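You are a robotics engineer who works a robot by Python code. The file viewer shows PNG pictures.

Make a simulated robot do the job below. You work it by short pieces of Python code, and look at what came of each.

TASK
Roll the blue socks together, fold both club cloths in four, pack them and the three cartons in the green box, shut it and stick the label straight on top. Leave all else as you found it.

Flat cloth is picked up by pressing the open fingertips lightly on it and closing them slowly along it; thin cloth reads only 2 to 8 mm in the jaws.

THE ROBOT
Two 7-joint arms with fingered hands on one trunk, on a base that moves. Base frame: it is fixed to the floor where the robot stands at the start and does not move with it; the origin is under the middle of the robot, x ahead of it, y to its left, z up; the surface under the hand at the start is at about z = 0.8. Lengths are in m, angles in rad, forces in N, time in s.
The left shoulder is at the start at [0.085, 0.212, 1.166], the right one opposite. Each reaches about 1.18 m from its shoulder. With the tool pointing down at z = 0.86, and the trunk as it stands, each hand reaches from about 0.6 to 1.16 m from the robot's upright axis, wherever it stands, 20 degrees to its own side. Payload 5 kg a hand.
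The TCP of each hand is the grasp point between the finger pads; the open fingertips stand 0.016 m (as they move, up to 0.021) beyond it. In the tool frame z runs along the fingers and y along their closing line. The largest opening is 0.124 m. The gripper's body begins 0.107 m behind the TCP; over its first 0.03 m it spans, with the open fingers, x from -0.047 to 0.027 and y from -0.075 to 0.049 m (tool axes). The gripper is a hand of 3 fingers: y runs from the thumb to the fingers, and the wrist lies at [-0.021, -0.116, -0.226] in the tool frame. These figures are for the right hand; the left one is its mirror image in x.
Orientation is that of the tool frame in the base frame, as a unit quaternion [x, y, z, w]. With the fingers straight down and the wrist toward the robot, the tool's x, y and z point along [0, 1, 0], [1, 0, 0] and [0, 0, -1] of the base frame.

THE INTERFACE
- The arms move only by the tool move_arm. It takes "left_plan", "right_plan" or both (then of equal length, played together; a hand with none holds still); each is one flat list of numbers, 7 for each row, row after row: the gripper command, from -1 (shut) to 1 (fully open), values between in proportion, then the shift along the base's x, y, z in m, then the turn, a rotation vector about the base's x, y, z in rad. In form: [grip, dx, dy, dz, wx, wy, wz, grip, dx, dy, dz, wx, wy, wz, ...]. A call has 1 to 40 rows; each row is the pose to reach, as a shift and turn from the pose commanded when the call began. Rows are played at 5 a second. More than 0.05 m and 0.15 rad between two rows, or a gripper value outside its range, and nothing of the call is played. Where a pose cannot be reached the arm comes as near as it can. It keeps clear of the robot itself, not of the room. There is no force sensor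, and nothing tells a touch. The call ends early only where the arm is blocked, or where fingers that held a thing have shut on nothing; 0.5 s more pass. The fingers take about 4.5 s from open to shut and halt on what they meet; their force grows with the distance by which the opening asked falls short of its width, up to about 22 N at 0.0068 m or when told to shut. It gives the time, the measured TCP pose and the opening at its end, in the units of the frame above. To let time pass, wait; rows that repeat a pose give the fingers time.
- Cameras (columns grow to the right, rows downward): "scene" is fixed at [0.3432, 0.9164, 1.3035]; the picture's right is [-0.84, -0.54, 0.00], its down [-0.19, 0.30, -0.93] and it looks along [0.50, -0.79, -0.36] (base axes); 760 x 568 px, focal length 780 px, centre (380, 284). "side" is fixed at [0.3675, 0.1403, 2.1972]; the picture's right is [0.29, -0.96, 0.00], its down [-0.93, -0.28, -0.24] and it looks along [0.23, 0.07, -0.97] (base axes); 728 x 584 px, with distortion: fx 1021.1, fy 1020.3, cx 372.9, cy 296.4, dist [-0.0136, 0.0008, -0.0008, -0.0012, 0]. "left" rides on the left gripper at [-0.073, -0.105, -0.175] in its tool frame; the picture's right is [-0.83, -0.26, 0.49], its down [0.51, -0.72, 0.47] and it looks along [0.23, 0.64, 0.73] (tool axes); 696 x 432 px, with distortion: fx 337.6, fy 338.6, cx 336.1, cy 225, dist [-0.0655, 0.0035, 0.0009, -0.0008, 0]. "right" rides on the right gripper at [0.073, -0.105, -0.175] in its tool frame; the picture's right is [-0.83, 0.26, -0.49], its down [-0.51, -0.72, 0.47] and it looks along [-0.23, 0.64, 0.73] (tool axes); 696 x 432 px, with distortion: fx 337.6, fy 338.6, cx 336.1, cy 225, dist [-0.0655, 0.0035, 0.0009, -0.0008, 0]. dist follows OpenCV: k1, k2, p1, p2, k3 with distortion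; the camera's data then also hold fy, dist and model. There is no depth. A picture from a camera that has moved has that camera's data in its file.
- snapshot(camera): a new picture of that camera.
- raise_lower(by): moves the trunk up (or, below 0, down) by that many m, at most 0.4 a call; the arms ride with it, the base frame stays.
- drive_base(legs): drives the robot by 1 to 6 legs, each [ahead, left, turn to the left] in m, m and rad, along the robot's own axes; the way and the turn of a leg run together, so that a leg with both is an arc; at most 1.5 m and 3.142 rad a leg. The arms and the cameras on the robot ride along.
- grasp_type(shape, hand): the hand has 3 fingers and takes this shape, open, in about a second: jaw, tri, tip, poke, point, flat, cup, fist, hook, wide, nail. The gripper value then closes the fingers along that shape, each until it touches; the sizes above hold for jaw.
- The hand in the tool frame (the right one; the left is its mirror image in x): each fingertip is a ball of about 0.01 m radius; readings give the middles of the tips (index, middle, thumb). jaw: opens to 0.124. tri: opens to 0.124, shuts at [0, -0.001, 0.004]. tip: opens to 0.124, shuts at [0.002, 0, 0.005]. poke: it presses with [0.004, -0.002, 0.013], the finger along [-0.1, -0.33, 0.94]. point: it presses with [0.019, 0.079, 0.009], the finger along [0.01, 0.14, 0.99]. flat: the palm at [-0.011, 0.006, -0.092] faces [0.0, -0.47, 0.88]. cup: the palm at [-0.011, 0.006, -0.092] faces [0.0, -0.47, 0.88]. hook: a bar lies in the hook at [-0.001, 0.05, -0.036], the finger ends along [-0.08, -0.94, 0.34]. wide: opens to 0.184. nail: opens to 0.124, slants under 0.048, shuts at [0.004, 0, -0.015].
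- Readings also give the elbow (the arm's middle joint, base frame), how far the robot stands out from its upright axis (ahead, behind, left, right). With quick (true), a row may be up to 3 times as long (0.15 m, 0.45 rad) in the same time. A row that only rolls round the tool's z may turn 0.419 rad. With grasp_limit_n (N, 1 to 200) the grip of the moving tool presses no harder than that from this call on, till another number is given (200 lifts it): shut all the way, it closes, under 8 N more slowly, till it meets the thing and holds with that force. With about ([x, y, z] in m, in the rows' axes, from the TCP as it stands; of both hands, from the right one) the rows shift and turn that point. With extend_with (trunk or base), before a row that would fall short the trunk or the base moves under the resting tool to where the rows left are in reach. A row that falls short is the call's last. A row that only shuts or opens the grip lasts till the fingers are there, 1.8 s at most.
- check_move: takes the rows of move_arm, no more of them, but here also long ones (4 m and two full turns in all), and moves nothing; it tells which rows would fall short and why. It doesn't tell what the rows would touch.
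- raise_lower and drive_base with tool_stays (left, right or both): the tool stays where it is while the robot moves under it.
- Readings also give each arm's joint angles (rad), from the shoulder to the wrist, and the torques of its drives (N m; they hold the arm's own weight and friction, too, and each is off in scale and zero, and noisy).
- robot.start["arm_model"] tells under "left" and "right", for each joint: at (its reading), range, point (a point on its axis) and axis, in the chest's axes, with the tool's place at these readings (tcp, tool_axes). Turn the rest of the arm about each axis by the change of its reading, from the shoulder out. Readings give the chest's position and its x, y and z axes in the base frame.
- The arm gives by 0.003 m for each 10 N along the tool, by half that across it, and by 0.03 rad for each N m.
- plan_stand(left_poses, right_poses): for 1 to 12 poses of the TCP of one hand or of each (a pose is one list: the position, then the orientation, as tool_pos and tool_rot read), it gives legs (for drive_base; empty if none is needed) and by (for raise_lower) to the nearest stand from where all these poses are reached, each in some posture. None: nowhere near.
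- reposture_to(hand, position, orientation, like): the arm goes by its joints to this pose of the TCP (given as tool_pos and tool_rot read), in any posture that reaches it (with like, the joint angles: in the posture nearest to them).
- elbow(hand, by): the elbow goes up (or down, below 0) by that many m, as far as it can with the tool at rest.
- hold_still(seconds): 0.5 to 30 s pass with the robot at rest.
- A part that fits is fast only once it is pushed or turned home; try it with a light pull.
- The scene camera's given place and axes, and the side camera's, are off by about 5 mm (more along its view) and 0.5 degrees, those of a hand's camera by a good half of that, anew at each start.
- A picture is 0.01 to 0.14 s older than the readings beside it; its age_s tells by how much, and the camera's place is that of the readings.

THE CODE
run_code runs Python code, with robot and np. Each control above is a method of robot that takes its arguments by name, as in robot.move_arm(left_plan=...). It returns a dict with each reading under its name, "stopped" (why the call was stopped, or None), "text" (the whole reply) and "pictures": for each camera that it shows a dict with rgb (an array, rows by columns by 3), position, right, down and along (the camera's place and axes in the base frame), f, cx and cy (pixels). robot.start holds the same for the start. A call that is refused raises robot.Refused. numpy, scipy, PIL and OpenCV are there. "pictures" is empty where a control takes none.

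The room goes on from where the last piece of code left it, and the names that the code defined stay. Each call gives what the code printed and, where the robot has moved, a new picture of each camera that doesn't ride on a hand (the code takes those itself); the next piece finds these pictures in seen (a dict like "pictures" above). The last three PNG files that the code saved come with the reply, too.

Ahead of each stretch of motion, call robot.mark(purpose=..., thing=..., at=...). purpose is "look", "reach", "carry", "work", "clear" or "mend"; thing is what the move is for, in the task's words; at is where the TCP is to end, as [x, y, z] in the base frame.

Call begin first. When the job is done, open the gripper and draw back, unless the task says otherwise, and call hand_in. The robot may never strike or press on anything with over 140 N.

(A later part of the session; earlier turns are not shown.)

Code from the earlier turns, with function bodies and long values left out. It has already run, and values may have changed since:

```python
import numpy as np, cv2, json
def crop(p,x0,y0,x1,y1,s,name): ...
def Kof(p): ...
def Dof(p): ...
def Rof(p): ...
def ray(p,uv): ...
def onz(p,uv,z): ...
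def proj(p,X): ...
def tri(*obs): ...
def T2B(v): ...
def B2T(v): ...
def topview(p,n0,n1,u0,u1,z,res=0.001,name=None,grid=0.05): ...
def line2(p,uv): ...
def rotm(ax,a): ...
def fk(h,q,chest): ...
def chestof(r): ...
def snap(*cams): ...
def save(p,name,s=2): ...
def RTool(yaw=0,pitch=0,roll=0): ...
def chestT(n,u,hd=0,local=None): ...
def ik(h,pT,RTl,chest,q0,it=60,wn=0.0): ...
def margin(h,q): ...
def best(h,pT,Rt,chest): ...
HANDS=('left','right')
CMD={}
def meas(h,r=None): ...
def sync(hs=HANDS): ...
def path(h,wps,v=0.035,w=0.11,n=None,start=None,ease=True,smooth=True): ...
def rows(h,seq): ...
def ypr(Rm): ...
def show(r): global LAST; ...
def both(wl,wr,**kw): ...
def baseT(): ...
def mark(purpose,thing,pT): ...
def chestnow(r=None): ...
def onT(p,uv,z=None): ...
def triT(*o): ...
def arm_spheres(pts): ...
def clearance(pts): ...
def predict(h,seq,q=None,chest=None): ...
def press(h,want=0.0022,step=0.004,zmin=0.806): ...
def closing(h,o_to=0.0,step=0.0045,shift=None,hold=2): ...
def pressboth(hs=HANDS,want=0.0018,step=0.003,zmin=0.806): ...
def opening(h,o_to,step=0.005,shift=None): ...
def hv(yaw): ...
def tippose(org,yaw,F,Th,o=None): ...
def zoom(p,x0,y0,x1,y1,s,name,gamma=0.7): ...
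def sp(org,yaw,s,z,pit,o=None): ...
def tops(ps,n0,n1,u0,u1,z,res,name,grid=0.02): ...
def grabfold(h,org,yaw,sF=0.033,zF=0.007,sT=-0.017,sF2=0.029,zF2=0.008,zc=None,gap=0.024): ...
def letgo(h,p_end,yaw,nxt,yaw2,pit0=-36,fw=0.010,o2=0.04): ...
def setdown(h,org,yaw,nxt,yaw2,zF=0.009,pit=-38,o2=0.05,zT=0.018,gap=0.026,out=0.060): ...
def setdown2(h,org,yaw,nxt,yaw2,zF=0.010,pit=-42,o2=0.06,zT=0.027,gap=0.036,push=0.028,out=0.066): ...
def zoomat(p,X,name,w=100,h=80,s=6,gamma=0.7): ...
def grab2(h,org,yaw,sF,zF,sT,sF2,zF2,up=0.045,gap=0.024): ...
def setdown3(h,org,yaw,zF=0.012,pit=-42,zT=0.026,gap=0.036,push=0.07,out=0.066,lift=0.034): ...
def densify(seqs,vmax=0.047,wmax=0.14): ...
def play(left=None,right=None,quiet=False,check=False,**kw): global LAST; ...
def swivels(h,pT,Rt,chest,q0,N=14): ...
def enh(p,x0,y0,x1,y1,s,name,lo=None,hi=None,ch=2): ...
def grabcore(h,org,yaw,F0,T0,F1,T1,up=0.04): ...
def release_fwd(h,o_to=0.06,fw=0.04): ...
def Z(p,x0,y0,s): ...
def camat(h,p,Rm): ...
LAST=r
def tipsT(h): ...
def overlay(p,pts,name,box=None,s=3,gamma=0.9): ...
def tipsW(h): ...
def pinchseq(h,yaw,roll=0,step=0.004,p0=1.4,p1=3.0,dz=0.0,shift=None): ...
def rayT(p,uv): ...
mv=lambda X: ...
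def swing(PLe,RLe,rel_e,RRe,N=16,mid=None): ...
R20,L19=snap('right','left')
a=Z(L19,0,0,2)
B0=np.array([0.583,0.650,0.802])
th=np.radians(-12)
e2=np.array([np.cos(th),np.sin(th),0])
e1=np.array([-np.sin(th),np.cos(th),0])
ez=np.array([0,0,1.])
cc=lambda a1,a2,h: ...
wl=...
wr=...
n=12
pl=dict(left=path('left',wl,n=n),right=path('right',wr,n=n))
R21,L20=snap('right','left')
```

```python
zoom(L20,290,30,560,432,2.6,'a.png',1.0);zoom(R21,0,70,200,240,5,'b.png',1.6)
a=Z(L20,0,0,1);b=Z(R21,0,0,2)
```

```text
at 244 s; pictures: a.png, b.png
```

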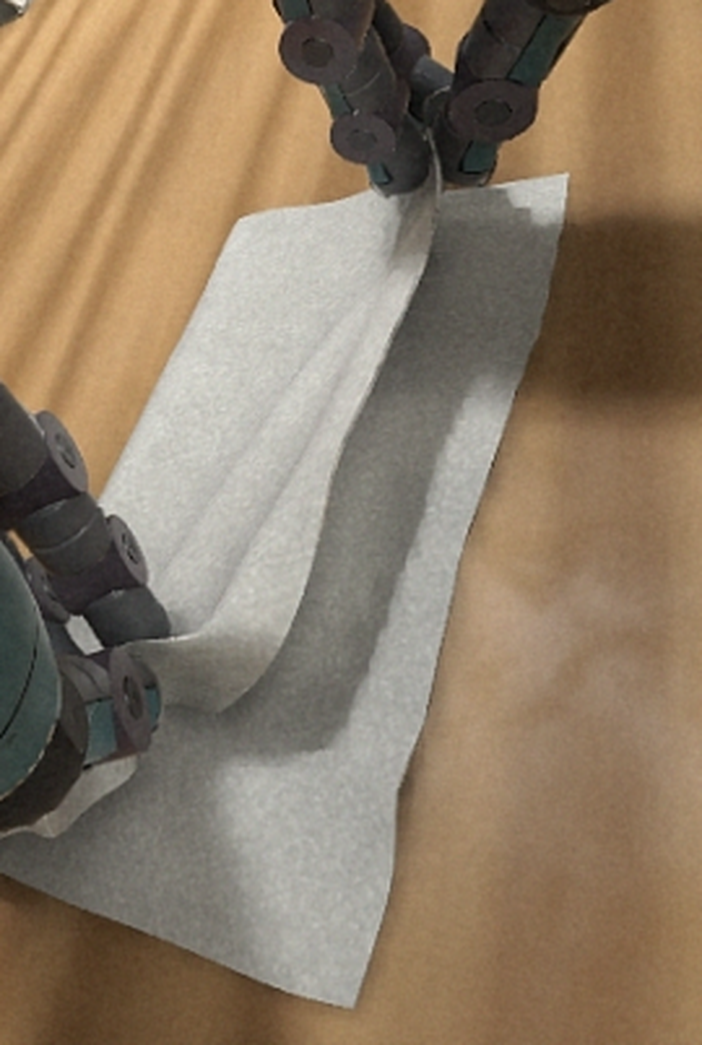

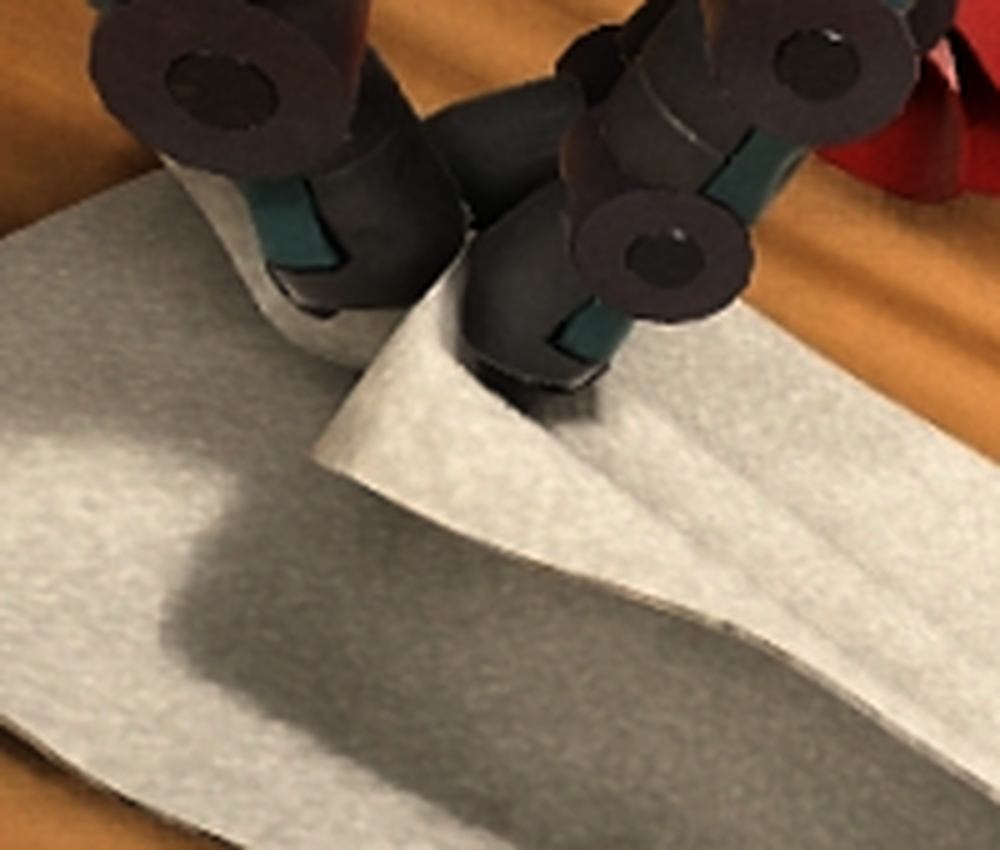

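```python
mark('work','white club cloth',(0.617,0.664,0.827))
wl=[((0.659,0.837,0.8205),RTool(-55,6,0),None)];wr=[((0.617,0.664,0.8275),RTool(-9,20,0),None)]
play(**both(wl,wr,v=0.007),quiet=True)
print([np.round(1000*(meas(h)[0]-CMD[h][0]),1) for h in HANDS])
mark('clear','white club cloth',(0.60,0.667,0.87))
sl=opening('left',0.04,0.007,shift=-0.016*hv(-55)+np.array([0,0,0.003]))
sr=opening('right',0.04,0.007,shift=-0.016*hv(-9)+np.array([0,0,0.004]))
play(left=sl,right=sr,quiet=True)
R22,L21=snap('right','left')
pl=both([(CMD['left'][0]+[-0.005,0.008,0.03],None,None),((0.655,0.875,0.90),RTool(-60,5,0),0.046)],[(CMD['right'][0]+[-0.008,0,0.03],None,None),((0.61,0.66,0.90),RTool(15,5,0),0.046)],v=0.025)
play(**pl)
R23,L22=snap('right','left')
zoom(L21,290,30,560,432,2.4,'a.png',1.0);save(R23,'b.png',2)
tops([L22,R23],0.52,0.82,0.58,0.95,0.806,0.0006,'c.png')
```

```text
[array([-0.1, -0.1,  0.6]), array([-1. , -0.4,  1.5])]
stopped: None clock 248.7
left [0.6548 0.8751 0.9001] ypr [-60.1   5.1   0.2] err mm [-0.2  0.1  0.1] open 0.0438 elbow [0.234 1.244 1.11 ] 
   q [0.827, 0.777, -0.859, 1.665, 1.312, -0.956, -0.501] tq [32.94, 11.91, 9.6, 7.31, 0.94, 1.88, -0.13]
right [0.6097 0.6598 0.9008] ypr [14.9  4.9 -0.1] err mm [-0.3 -0.2  0.8] open 0.0459 elbow [0.247 0.233 1.074] 
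   q [0.801, 0.668, -1.035, 1.976, 0.361, -1.215, 0.866] tq [29.37, 6.57, 11.03, 13.85, -1.11, 0.42, -0.72]
at 249 s; pictures: scene, side, b.png, _t.png, c.png
```

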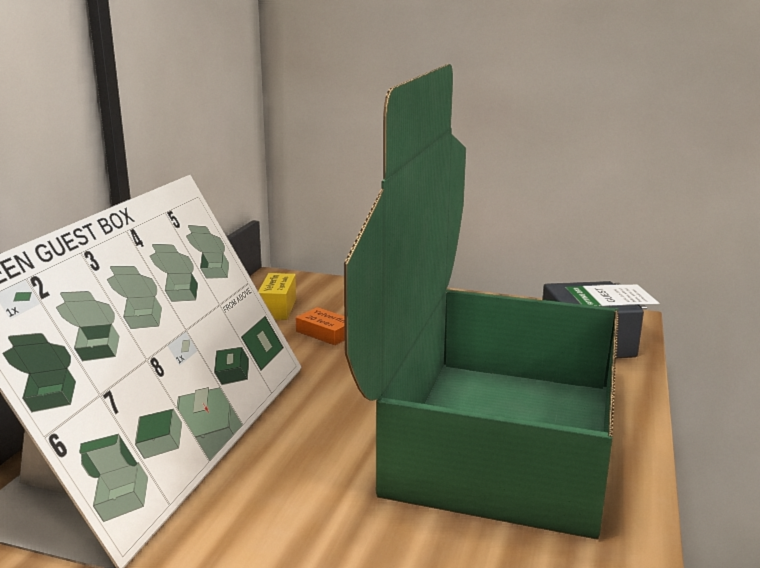

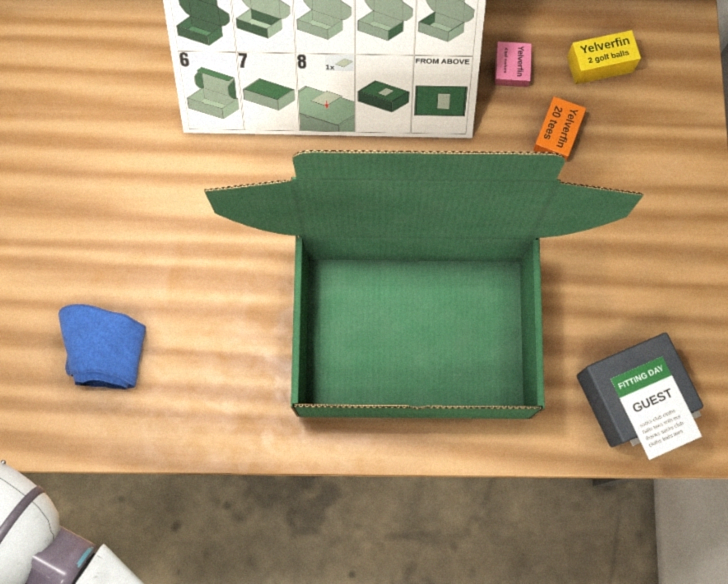

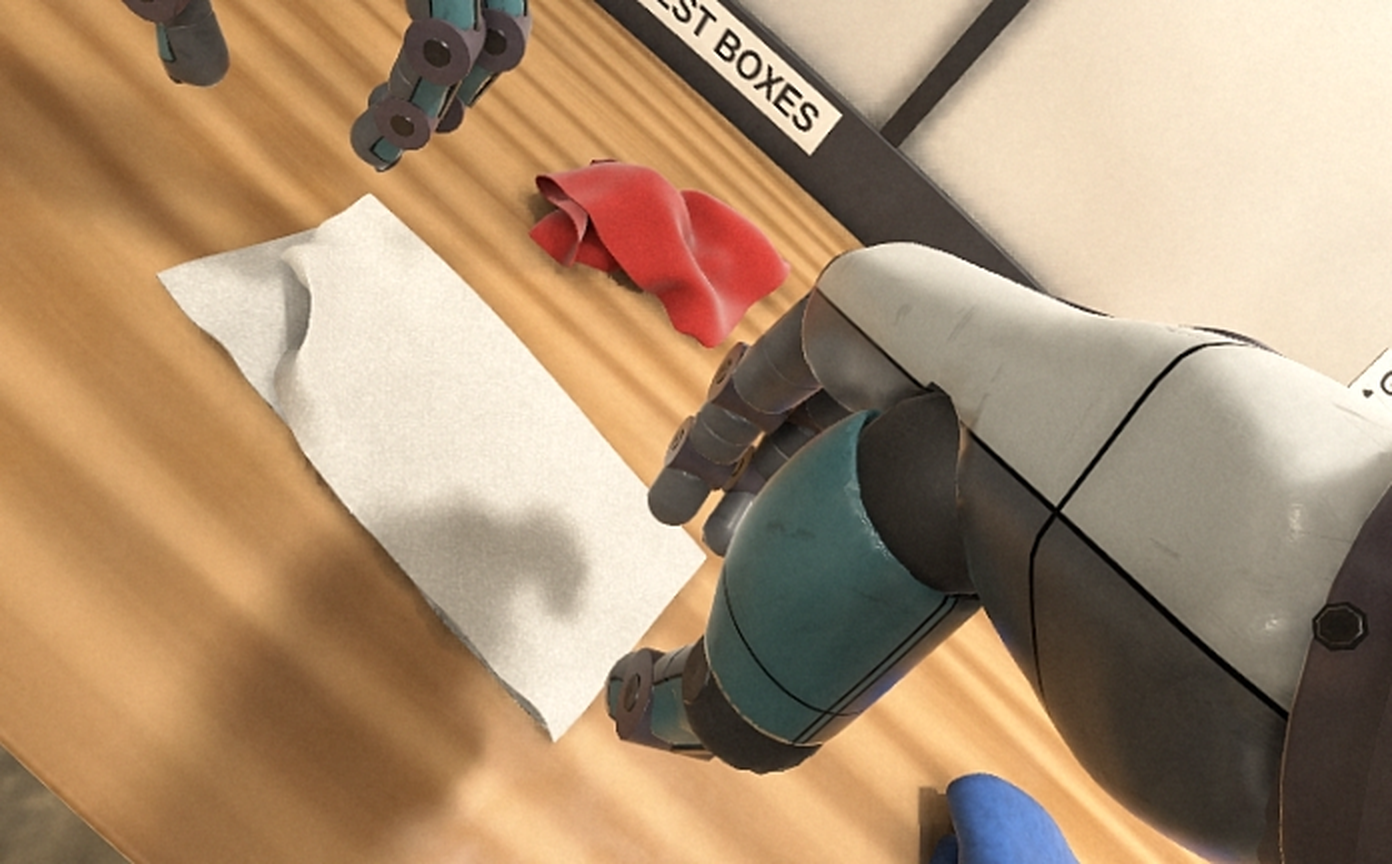

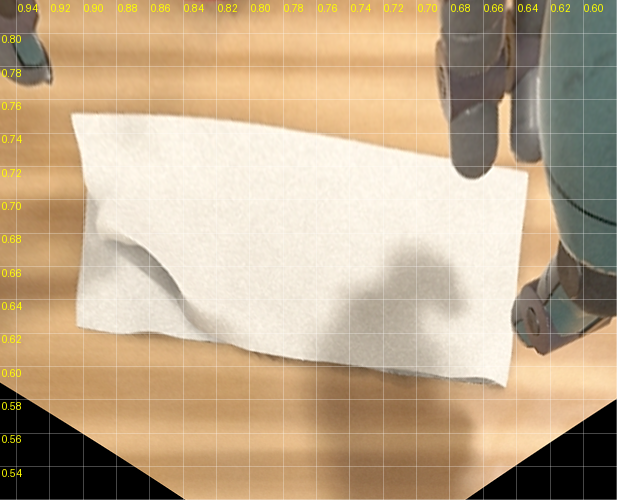

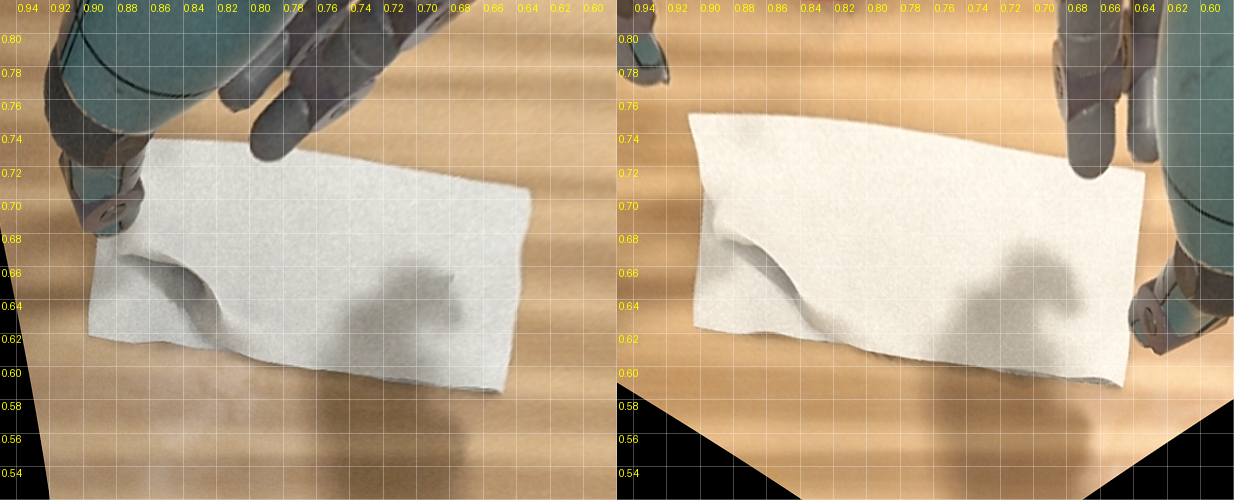

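```python
zoom(L22,300,290,460,432,6,'a.png',1.5);zoom(R23,70,85,210,235,6,'b.png',2.5);zoom(R22,0,70,200,240,5,'c.png',1.8)
```

```text
at 249 s; pictures: a.png, b.png, c.png
```

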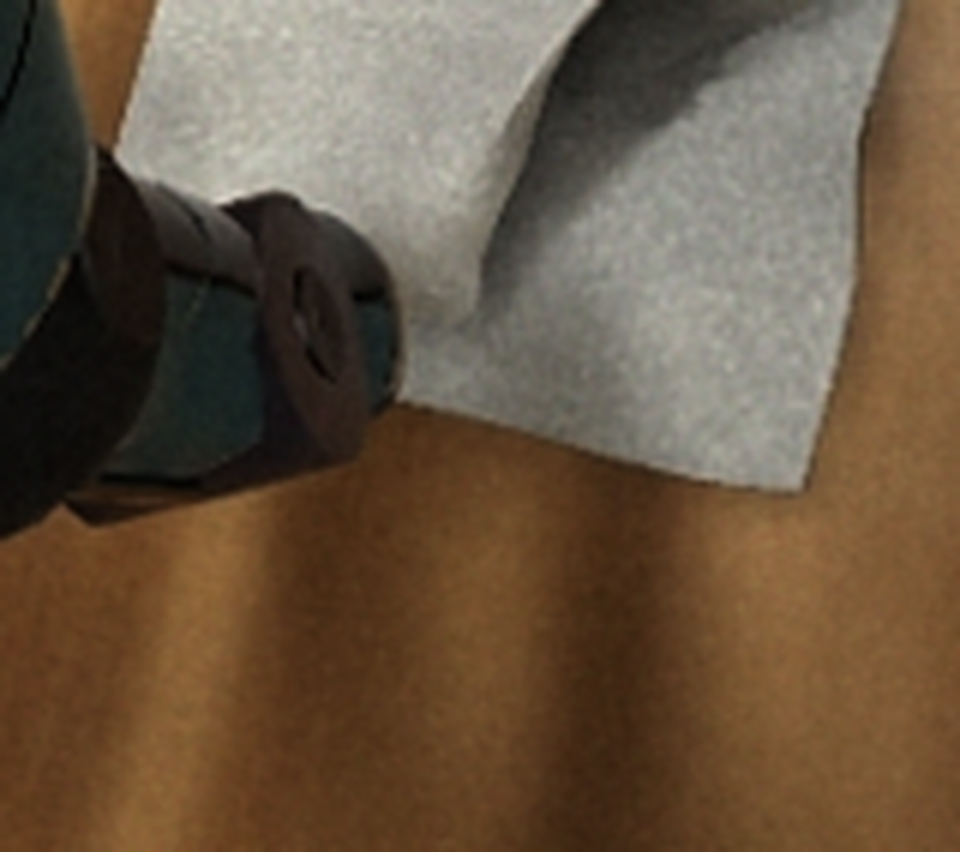

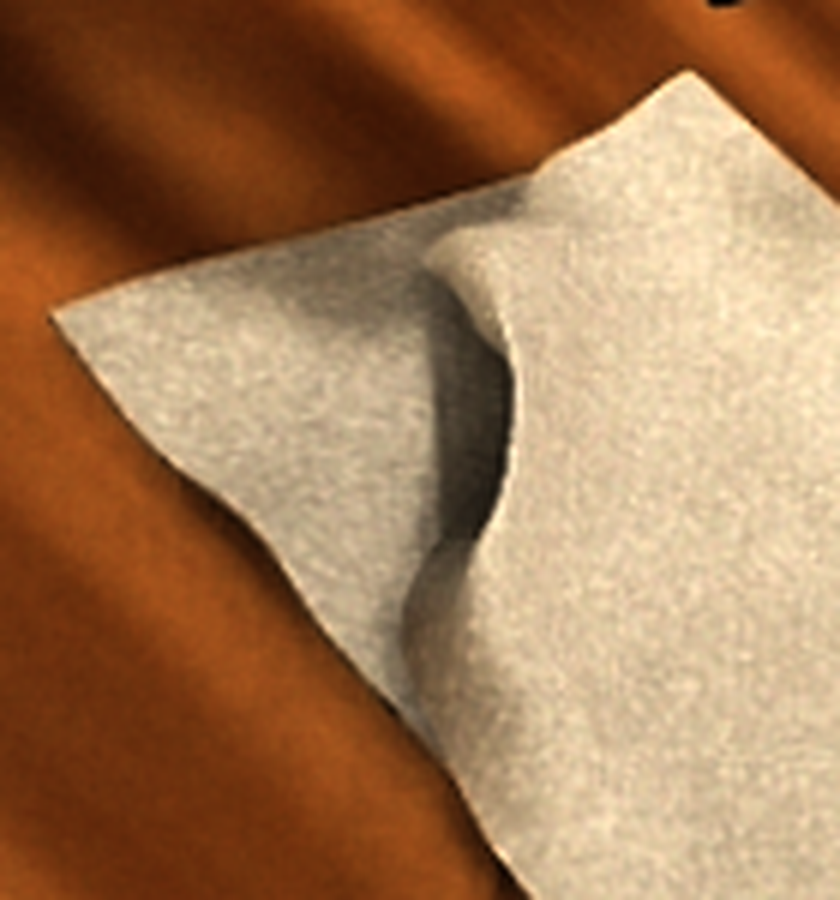

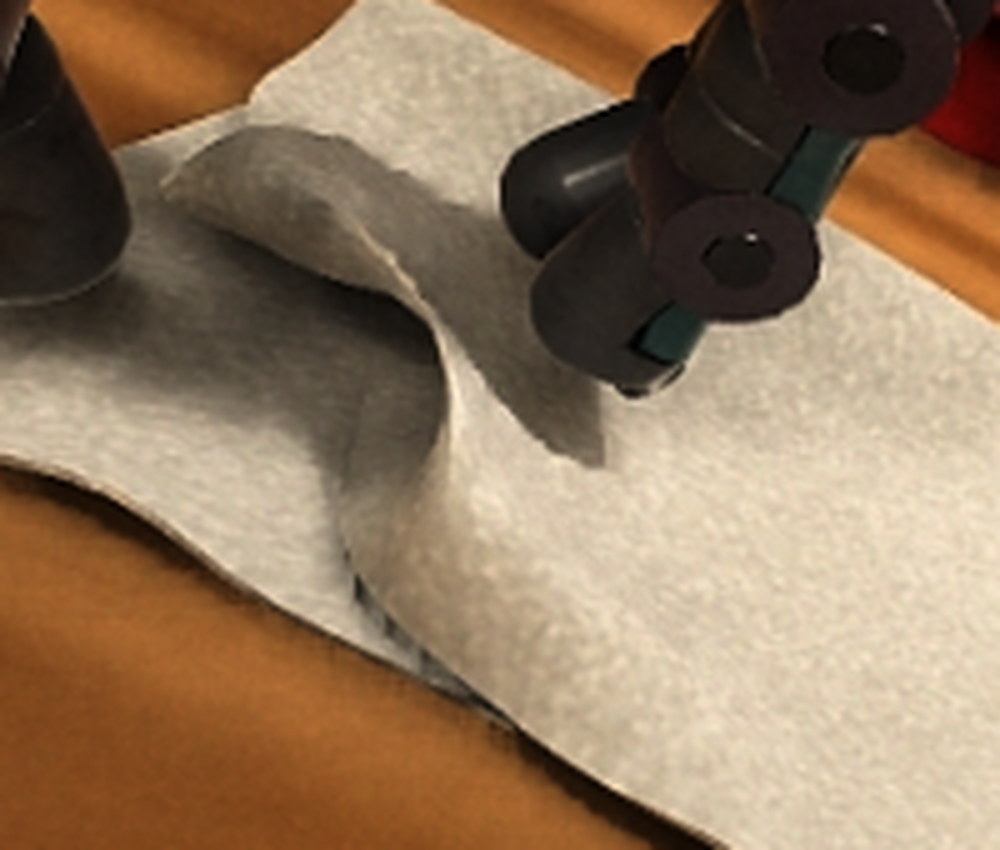

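```python
cW=np.array([0.663,0.765]);yw=-97.5
mark('reach','white club cloth',(*cW,0.816))
Rm=RTool(yw,1.4,0)
pl=both([((0.662,0.775,0.86),Rm,0.05),((*cW,0.835),None,None)],[((0.57,0.47,0.96),RTool(30,5,40),0.04)],v=0.03)
predict('left',pl['left']);predict('right',pl['right'])
play(**pl)
L23,R24=snap('left','right')
tp=tipsW('left');land=[np.r_[t[:2],0.806] for t in tp]
overlay(L23,land,'a.png',None,2);tops([L23,R24],0.52,0.82,0.58,0.95,0.806,0.0006,'c.png');print(np.round(tp,4))
```

```text
left q [ 0.98  0.47 -1.01  1.28  1.53 -1.24 -1.18] elbow [0.328 1.12  1.094] err 0.0 margin 0.75 {}
right q [ 0.69  1.12 -0.82  1.75  1.95 -0.75 -0.15] elbow [0.133 0.087 1.187] err 0.0001 margin 0.52 {}
stopped: None clock 251.1
left [0.6626 0.7657 0.8348] ypr [-97.5   1.4  -0.2] err mm [-0.4  0.7 -0.2] open 0.0477 elbow [0.327 1.118 1.091] 
   q [0.972, 0.468, -0.988, 1.283, 1.515, -1.253, -1.185] tq [39.73, 5.17, 7.52, 8.21, 1.3, 0.88, -0.09]
right [0.5694 0.47   0.9608] ypr [29.8  5.2 39.6] err mm [-0.6  0.   0.8] open 0.0384 elbow [0.131 0.087 1.186] 
   q [0.674, 1.117, -0.806, 1.758, 1.937, -0.744, -0.145] tq [25.9, 24.97, 14.17, 10.41, 0.85, 0.34, -0.73]
[[0.6492 0.7321 0.8307]
 [0.6742 0.7295 0.8305]
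 [0.6683 0.7995 0.8301]]
at 251 s; pictures: scene, side, a.png, _t.png, c.png
```

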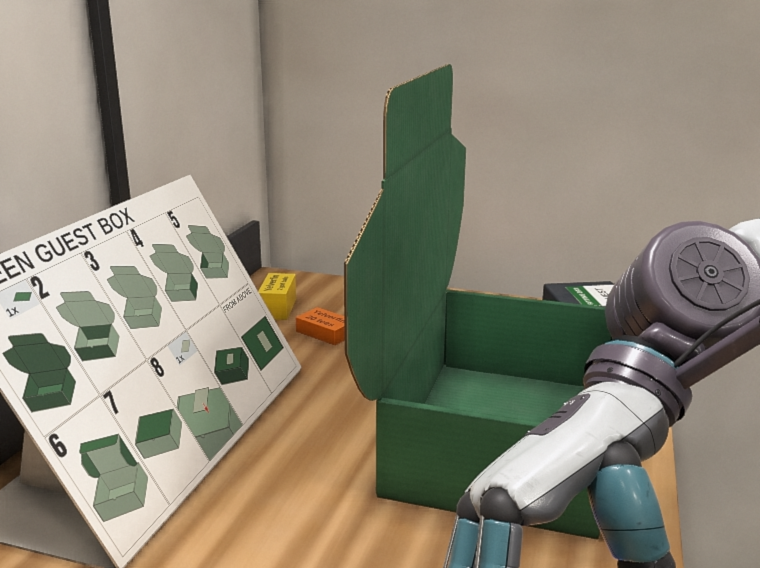

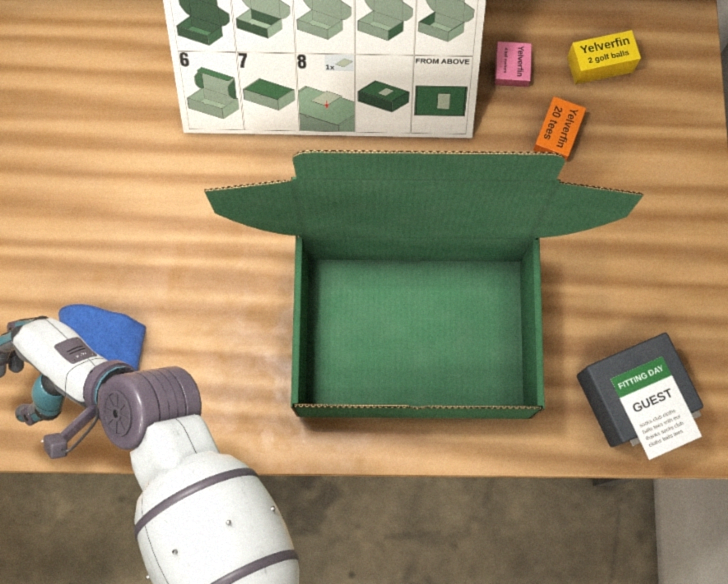

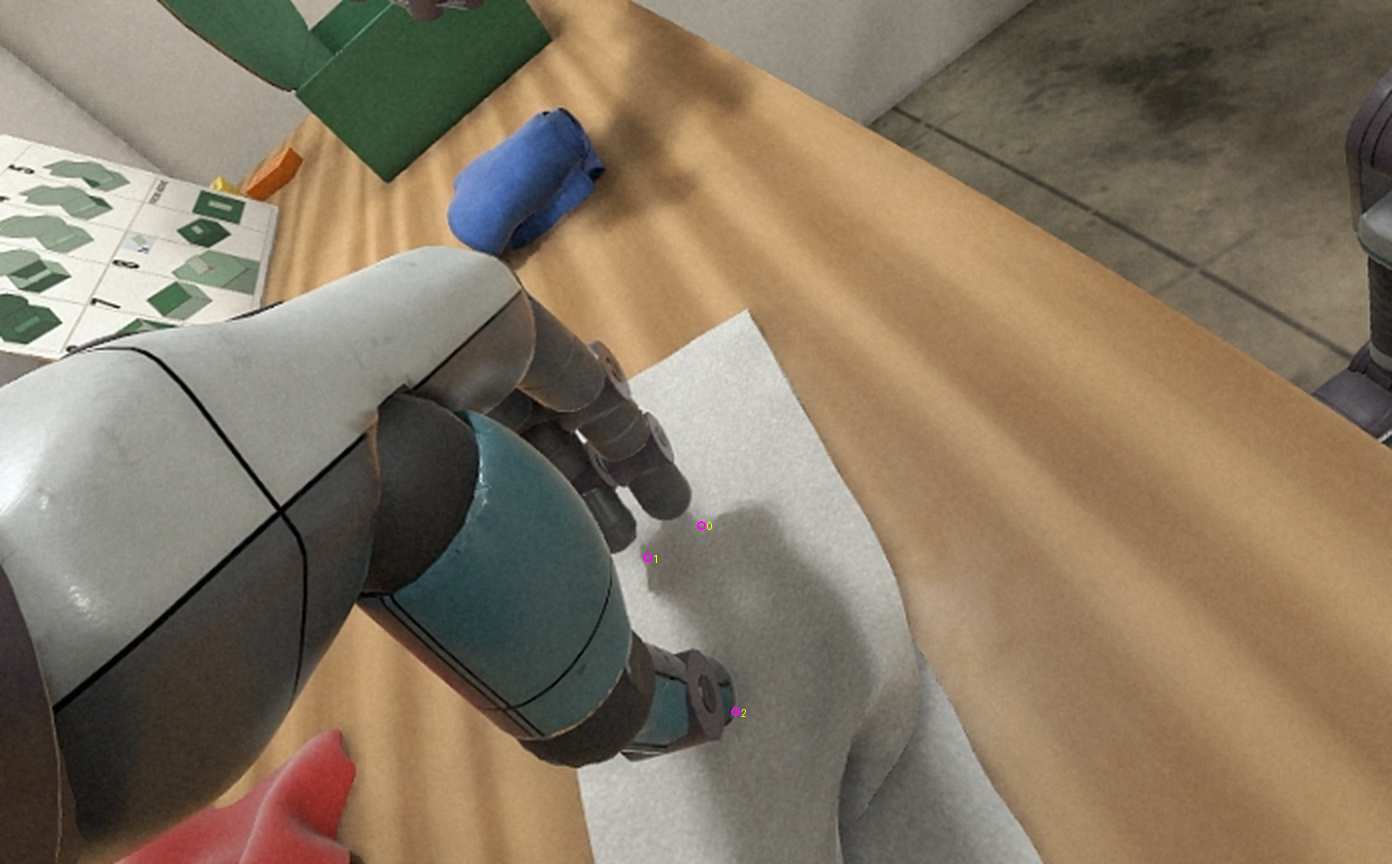

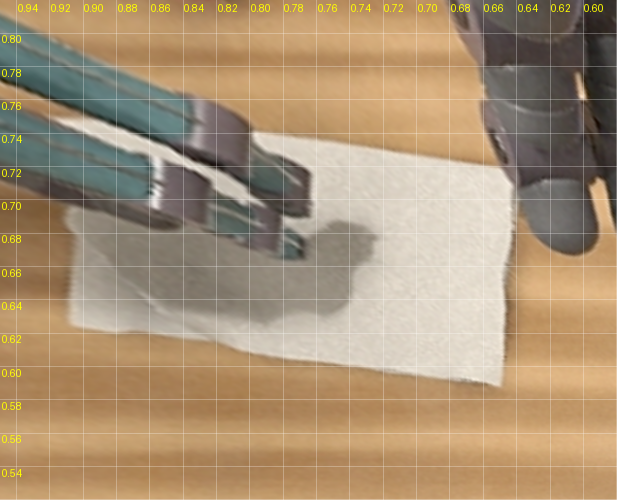

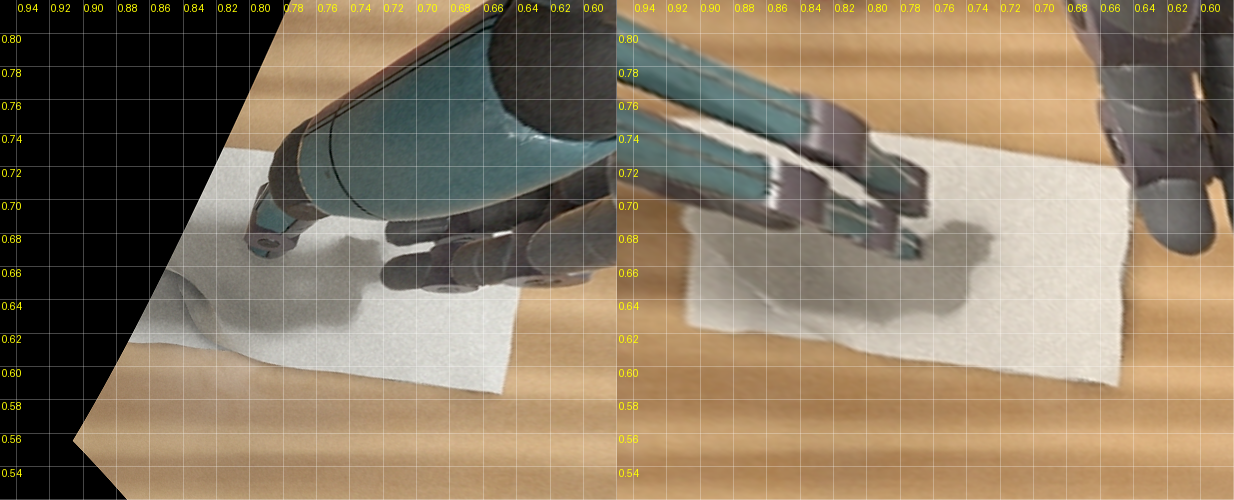

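```python
mark('reach','white club cloth',(0.662,0.767,0.816))
play(left=path('left',[((0.662,0.767,0.815),Rm,0.05)],v=0.01),quiet=True)
print(meas('left')[0]-CMD['left'][0])
press('left',want=0.0035,step=0.003)
play(left=pinchseq('left',yw),quiet=True);print(LAST['left_opening'],LAST['left_fingertips'],meas('left')[0]-CMD['left'][0])
L24,R25=snap('left','right');zoom(L24,280,130,560,432,3,'a.png',1.1);zoom(R25,130,150,400,360,4,'b.png',1.3)
```

```text
[-0.0001  0.0001  0.0005]
left z cmd 0.812 meas 0.8141 tq 37.39
left z cmd 0.81 meas 0.8139 tq 34.81
0.0099 [[-0.0092, 0.0122, 0.0039], [0.0165, 0.0129, 0.0031], [-0.0014, -0.0074, 0.001]] [ 0.0001 -0.      0.002 ]
at 256 s; pictures: scene, side, a.png, b.png
```

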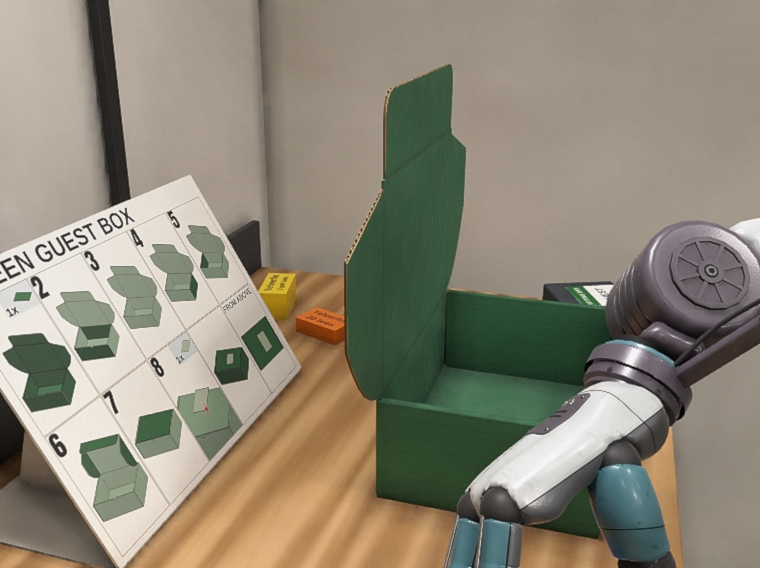

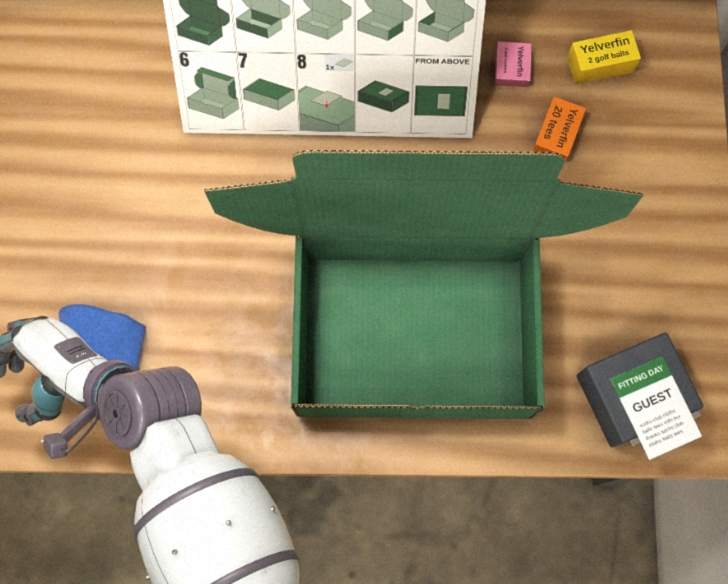

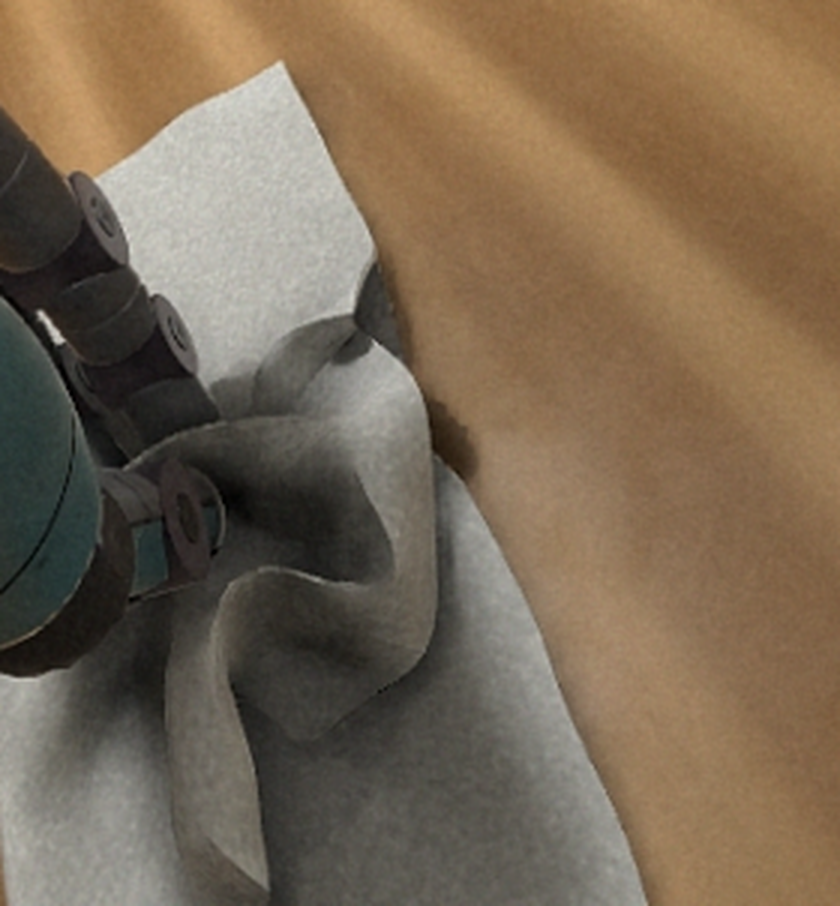

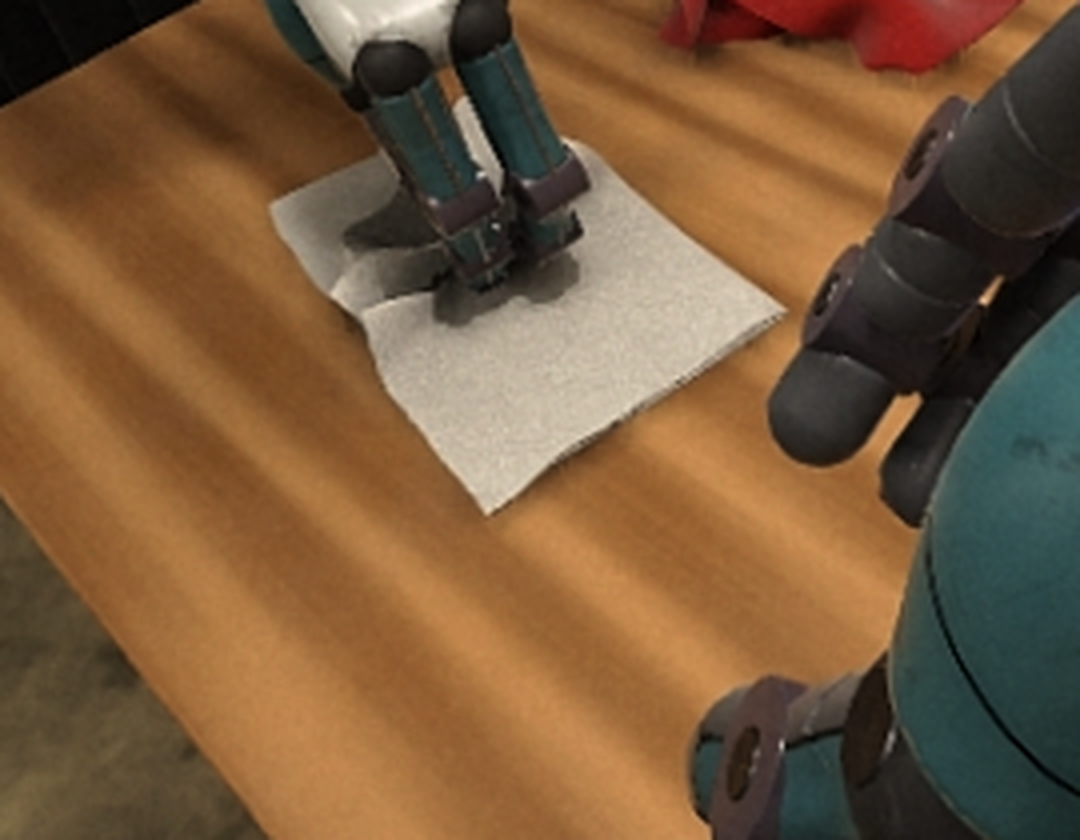

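```python
mark('work','white club cloth',(0.66,0.72,0.955))
play(left=path('left',[((0.662,0.765,0.86),None,None),((0.655,0.72,0.955),RTool(yw,3,0),None)],v=0.022))
L25,R26=snap('left','right');zoom(L25,280,130,600,432,3,'a.png',1.1);zoom(R26,60,40,400,360,3,'b.png',1.3)
```

```text
stopped: None clock 258.6
left [0.6549 0.7204 0.9554] ypr [-97.4   3.    0.1] err mm [-0.1  0.4  0.4] open 0.0027 elbow [0.35  1.122 1.127] 
   q [1.063, 0.475, -0.974, 1.449, 1.541, -1.316, -0.983] tq [40.9, 3.67, 8.8, 7.08, 1.41, 1.35, -0.14]
right [0.5695 0.4698 0.9613] ypr [29.8  5.2 39.6] err mm [-0.5 -0.2  1.3] open 0.0384 elbow [0.131 0.087 1.187] 
   q [0.674, 1.115, -0.81, 1.756, 1.936, -0.745, -0.143] tq [25.02, 24.41, 14.53, 10.19, 0.85, 0.43, -0.75]
at 259 s; pictures: scene, side, a.png, b.png
```

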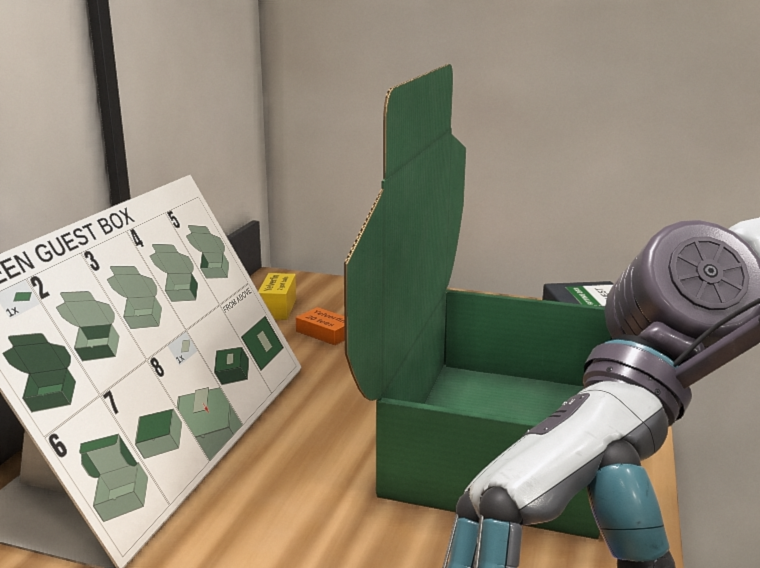

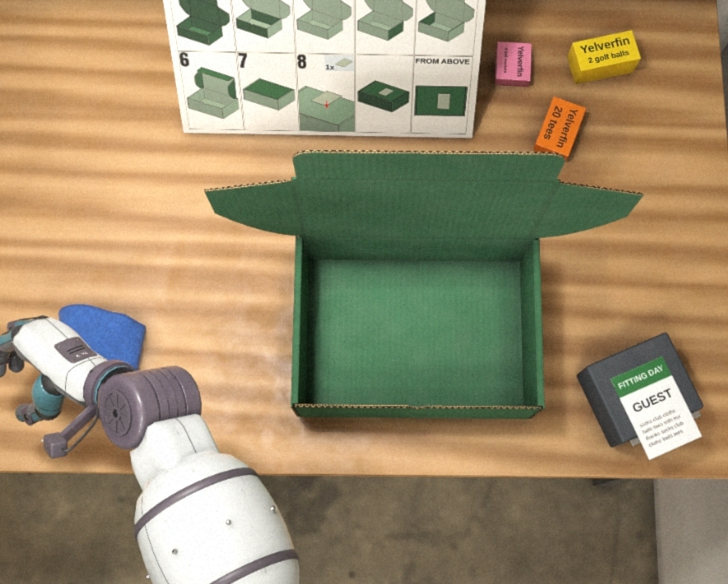

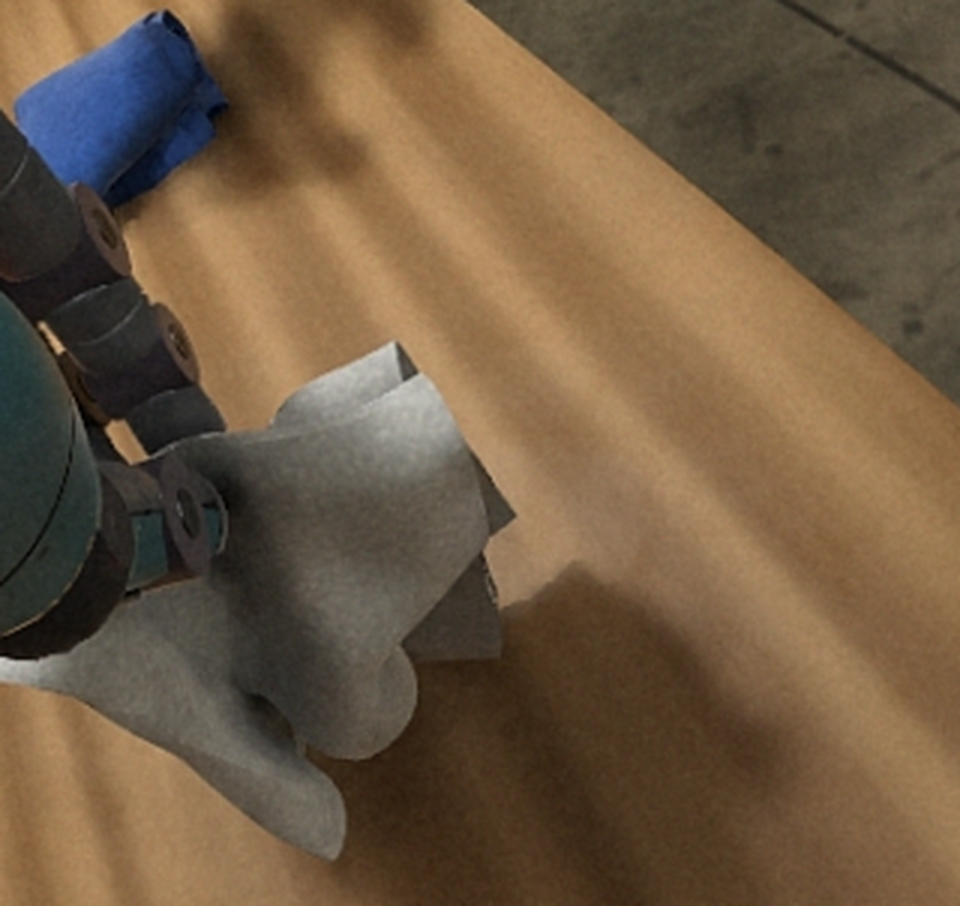

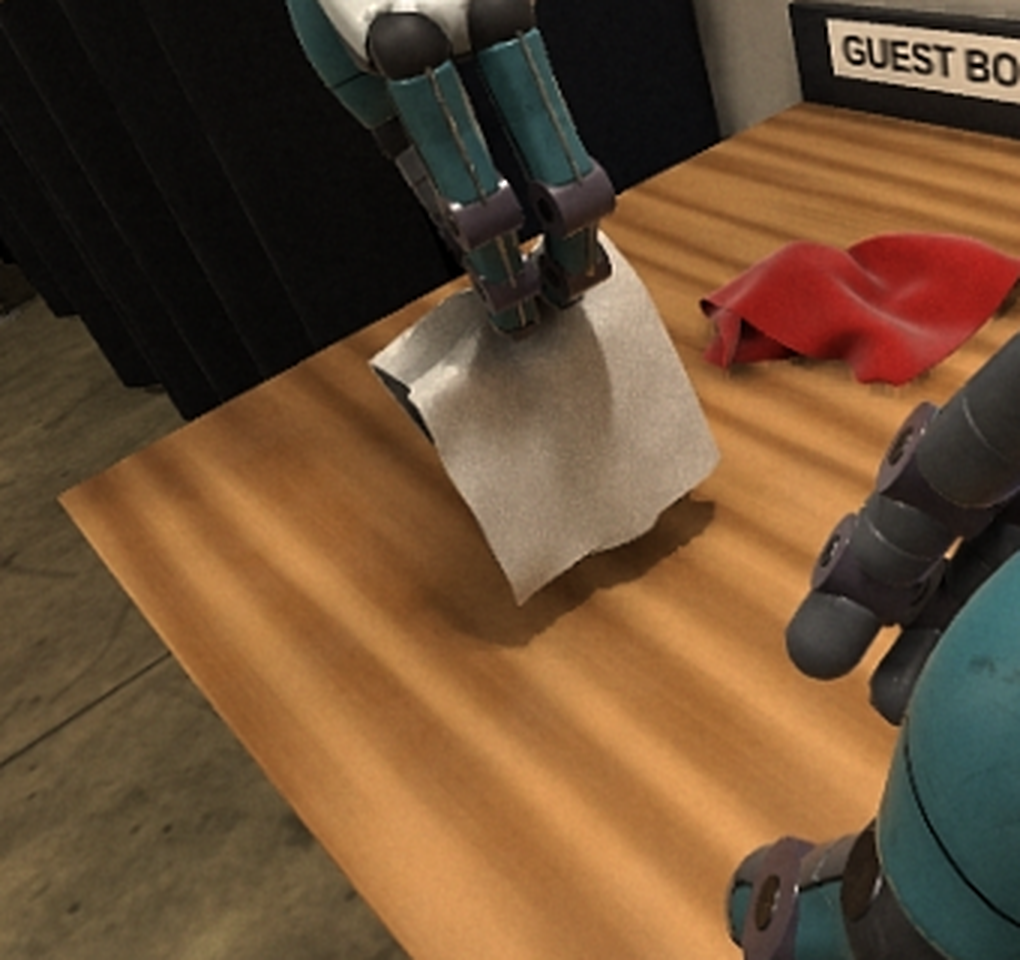

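```python
L25,R26=snap('left','right');zoom(L25,320,235,470,425,6,'a.png',0.8);zoom(R26,170,100,320,260,6,'b.png',1.0)
print(B2T(L25['position']))
```

```text
[0.5972 0.844  1.1245]
at 260 s; pictures: a.png, b.png
```

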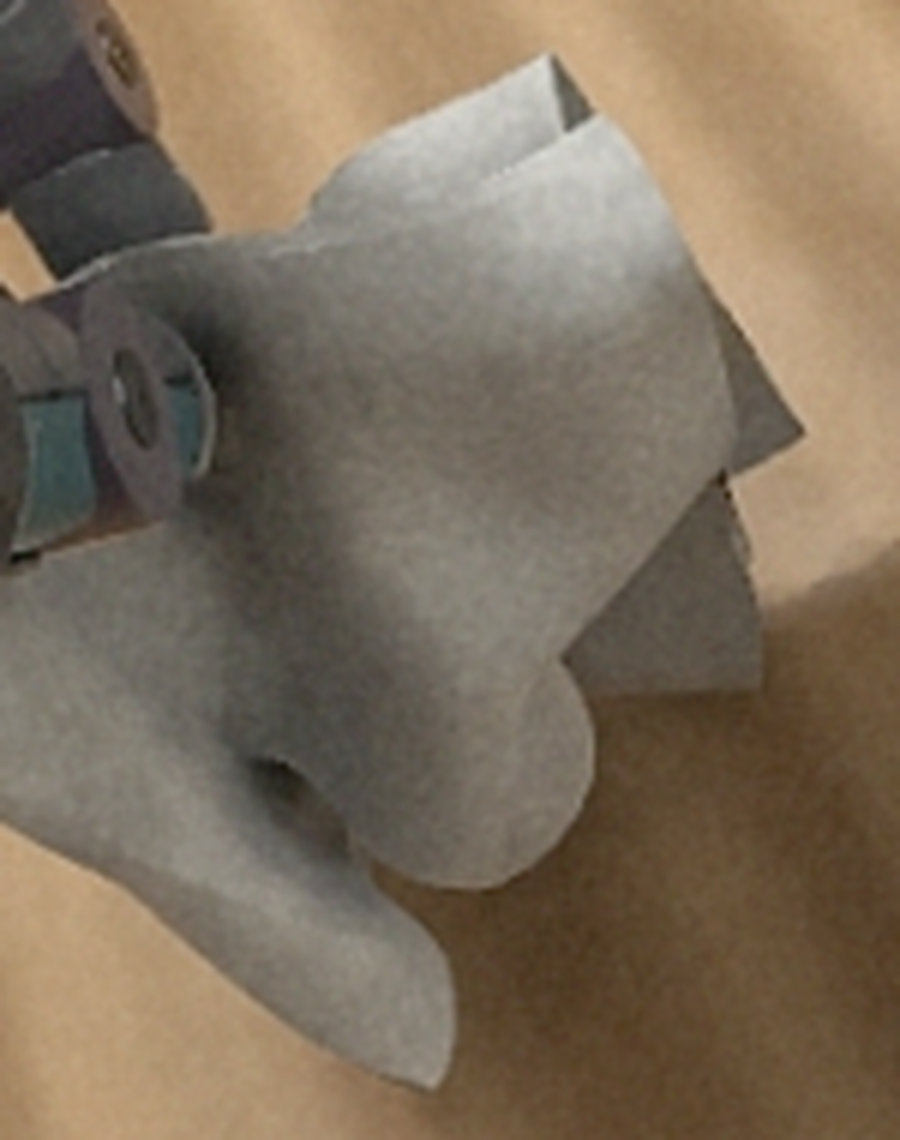

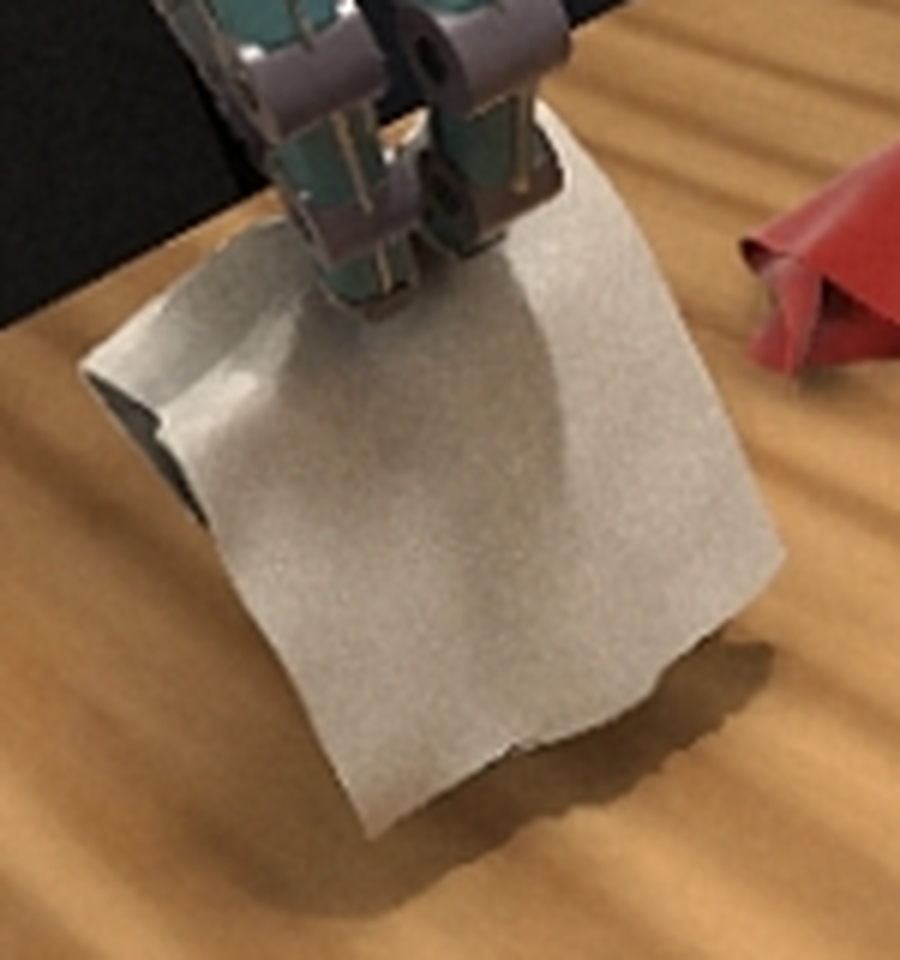

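```python
p,Rm,o=CMD['left'];mark('mend','white club cloth',p+[0,0,0.01])
hd=hv(yw)
seq=[(p+[0,0,0.01]+s*hd,Rm,o) for s in (0.02,-0.03,0.035,-0.035,0.03,-0.015,0,0)]
play(left=seq,quick=True)
L26,R27=snap('left','right');zoom(L26,320,235,480,425,5,'a.png',0.8);zoom(R27,170,90,330,260,5,'b.png',1.0)
```

```text
stopped: None clock 262.1
left [0.6551 0.7204 0.9654] ypr [-97.4   3.1   0.1] err mm [0.1 0.4 0.4] open 0.0024 elbow [0.351 1.122 1.128] 
   q [1.068, 0.473, -0.962, 1.457, 1.539, -1.33, -0.969] tq [40.2, 4.24, 9.01, 7.23, 1.49, 1.37, -0.11]
right [0.5695 0.4703 0.9616] ypr [29.8  5.2 39.6] err mm [-0.5  0.3  1.6] open 0.0384 elbow [0.131 0.087 1.187] 
   q [0.674, 1.115, -0.808, 1.756, 1.936, -0.744, -0.143] tq [25.35, 24.37, 14.12, 10.17, 0.83, 0.45, -0.72]
at 263 s; pictures: scene, side, a.png, b.png
```

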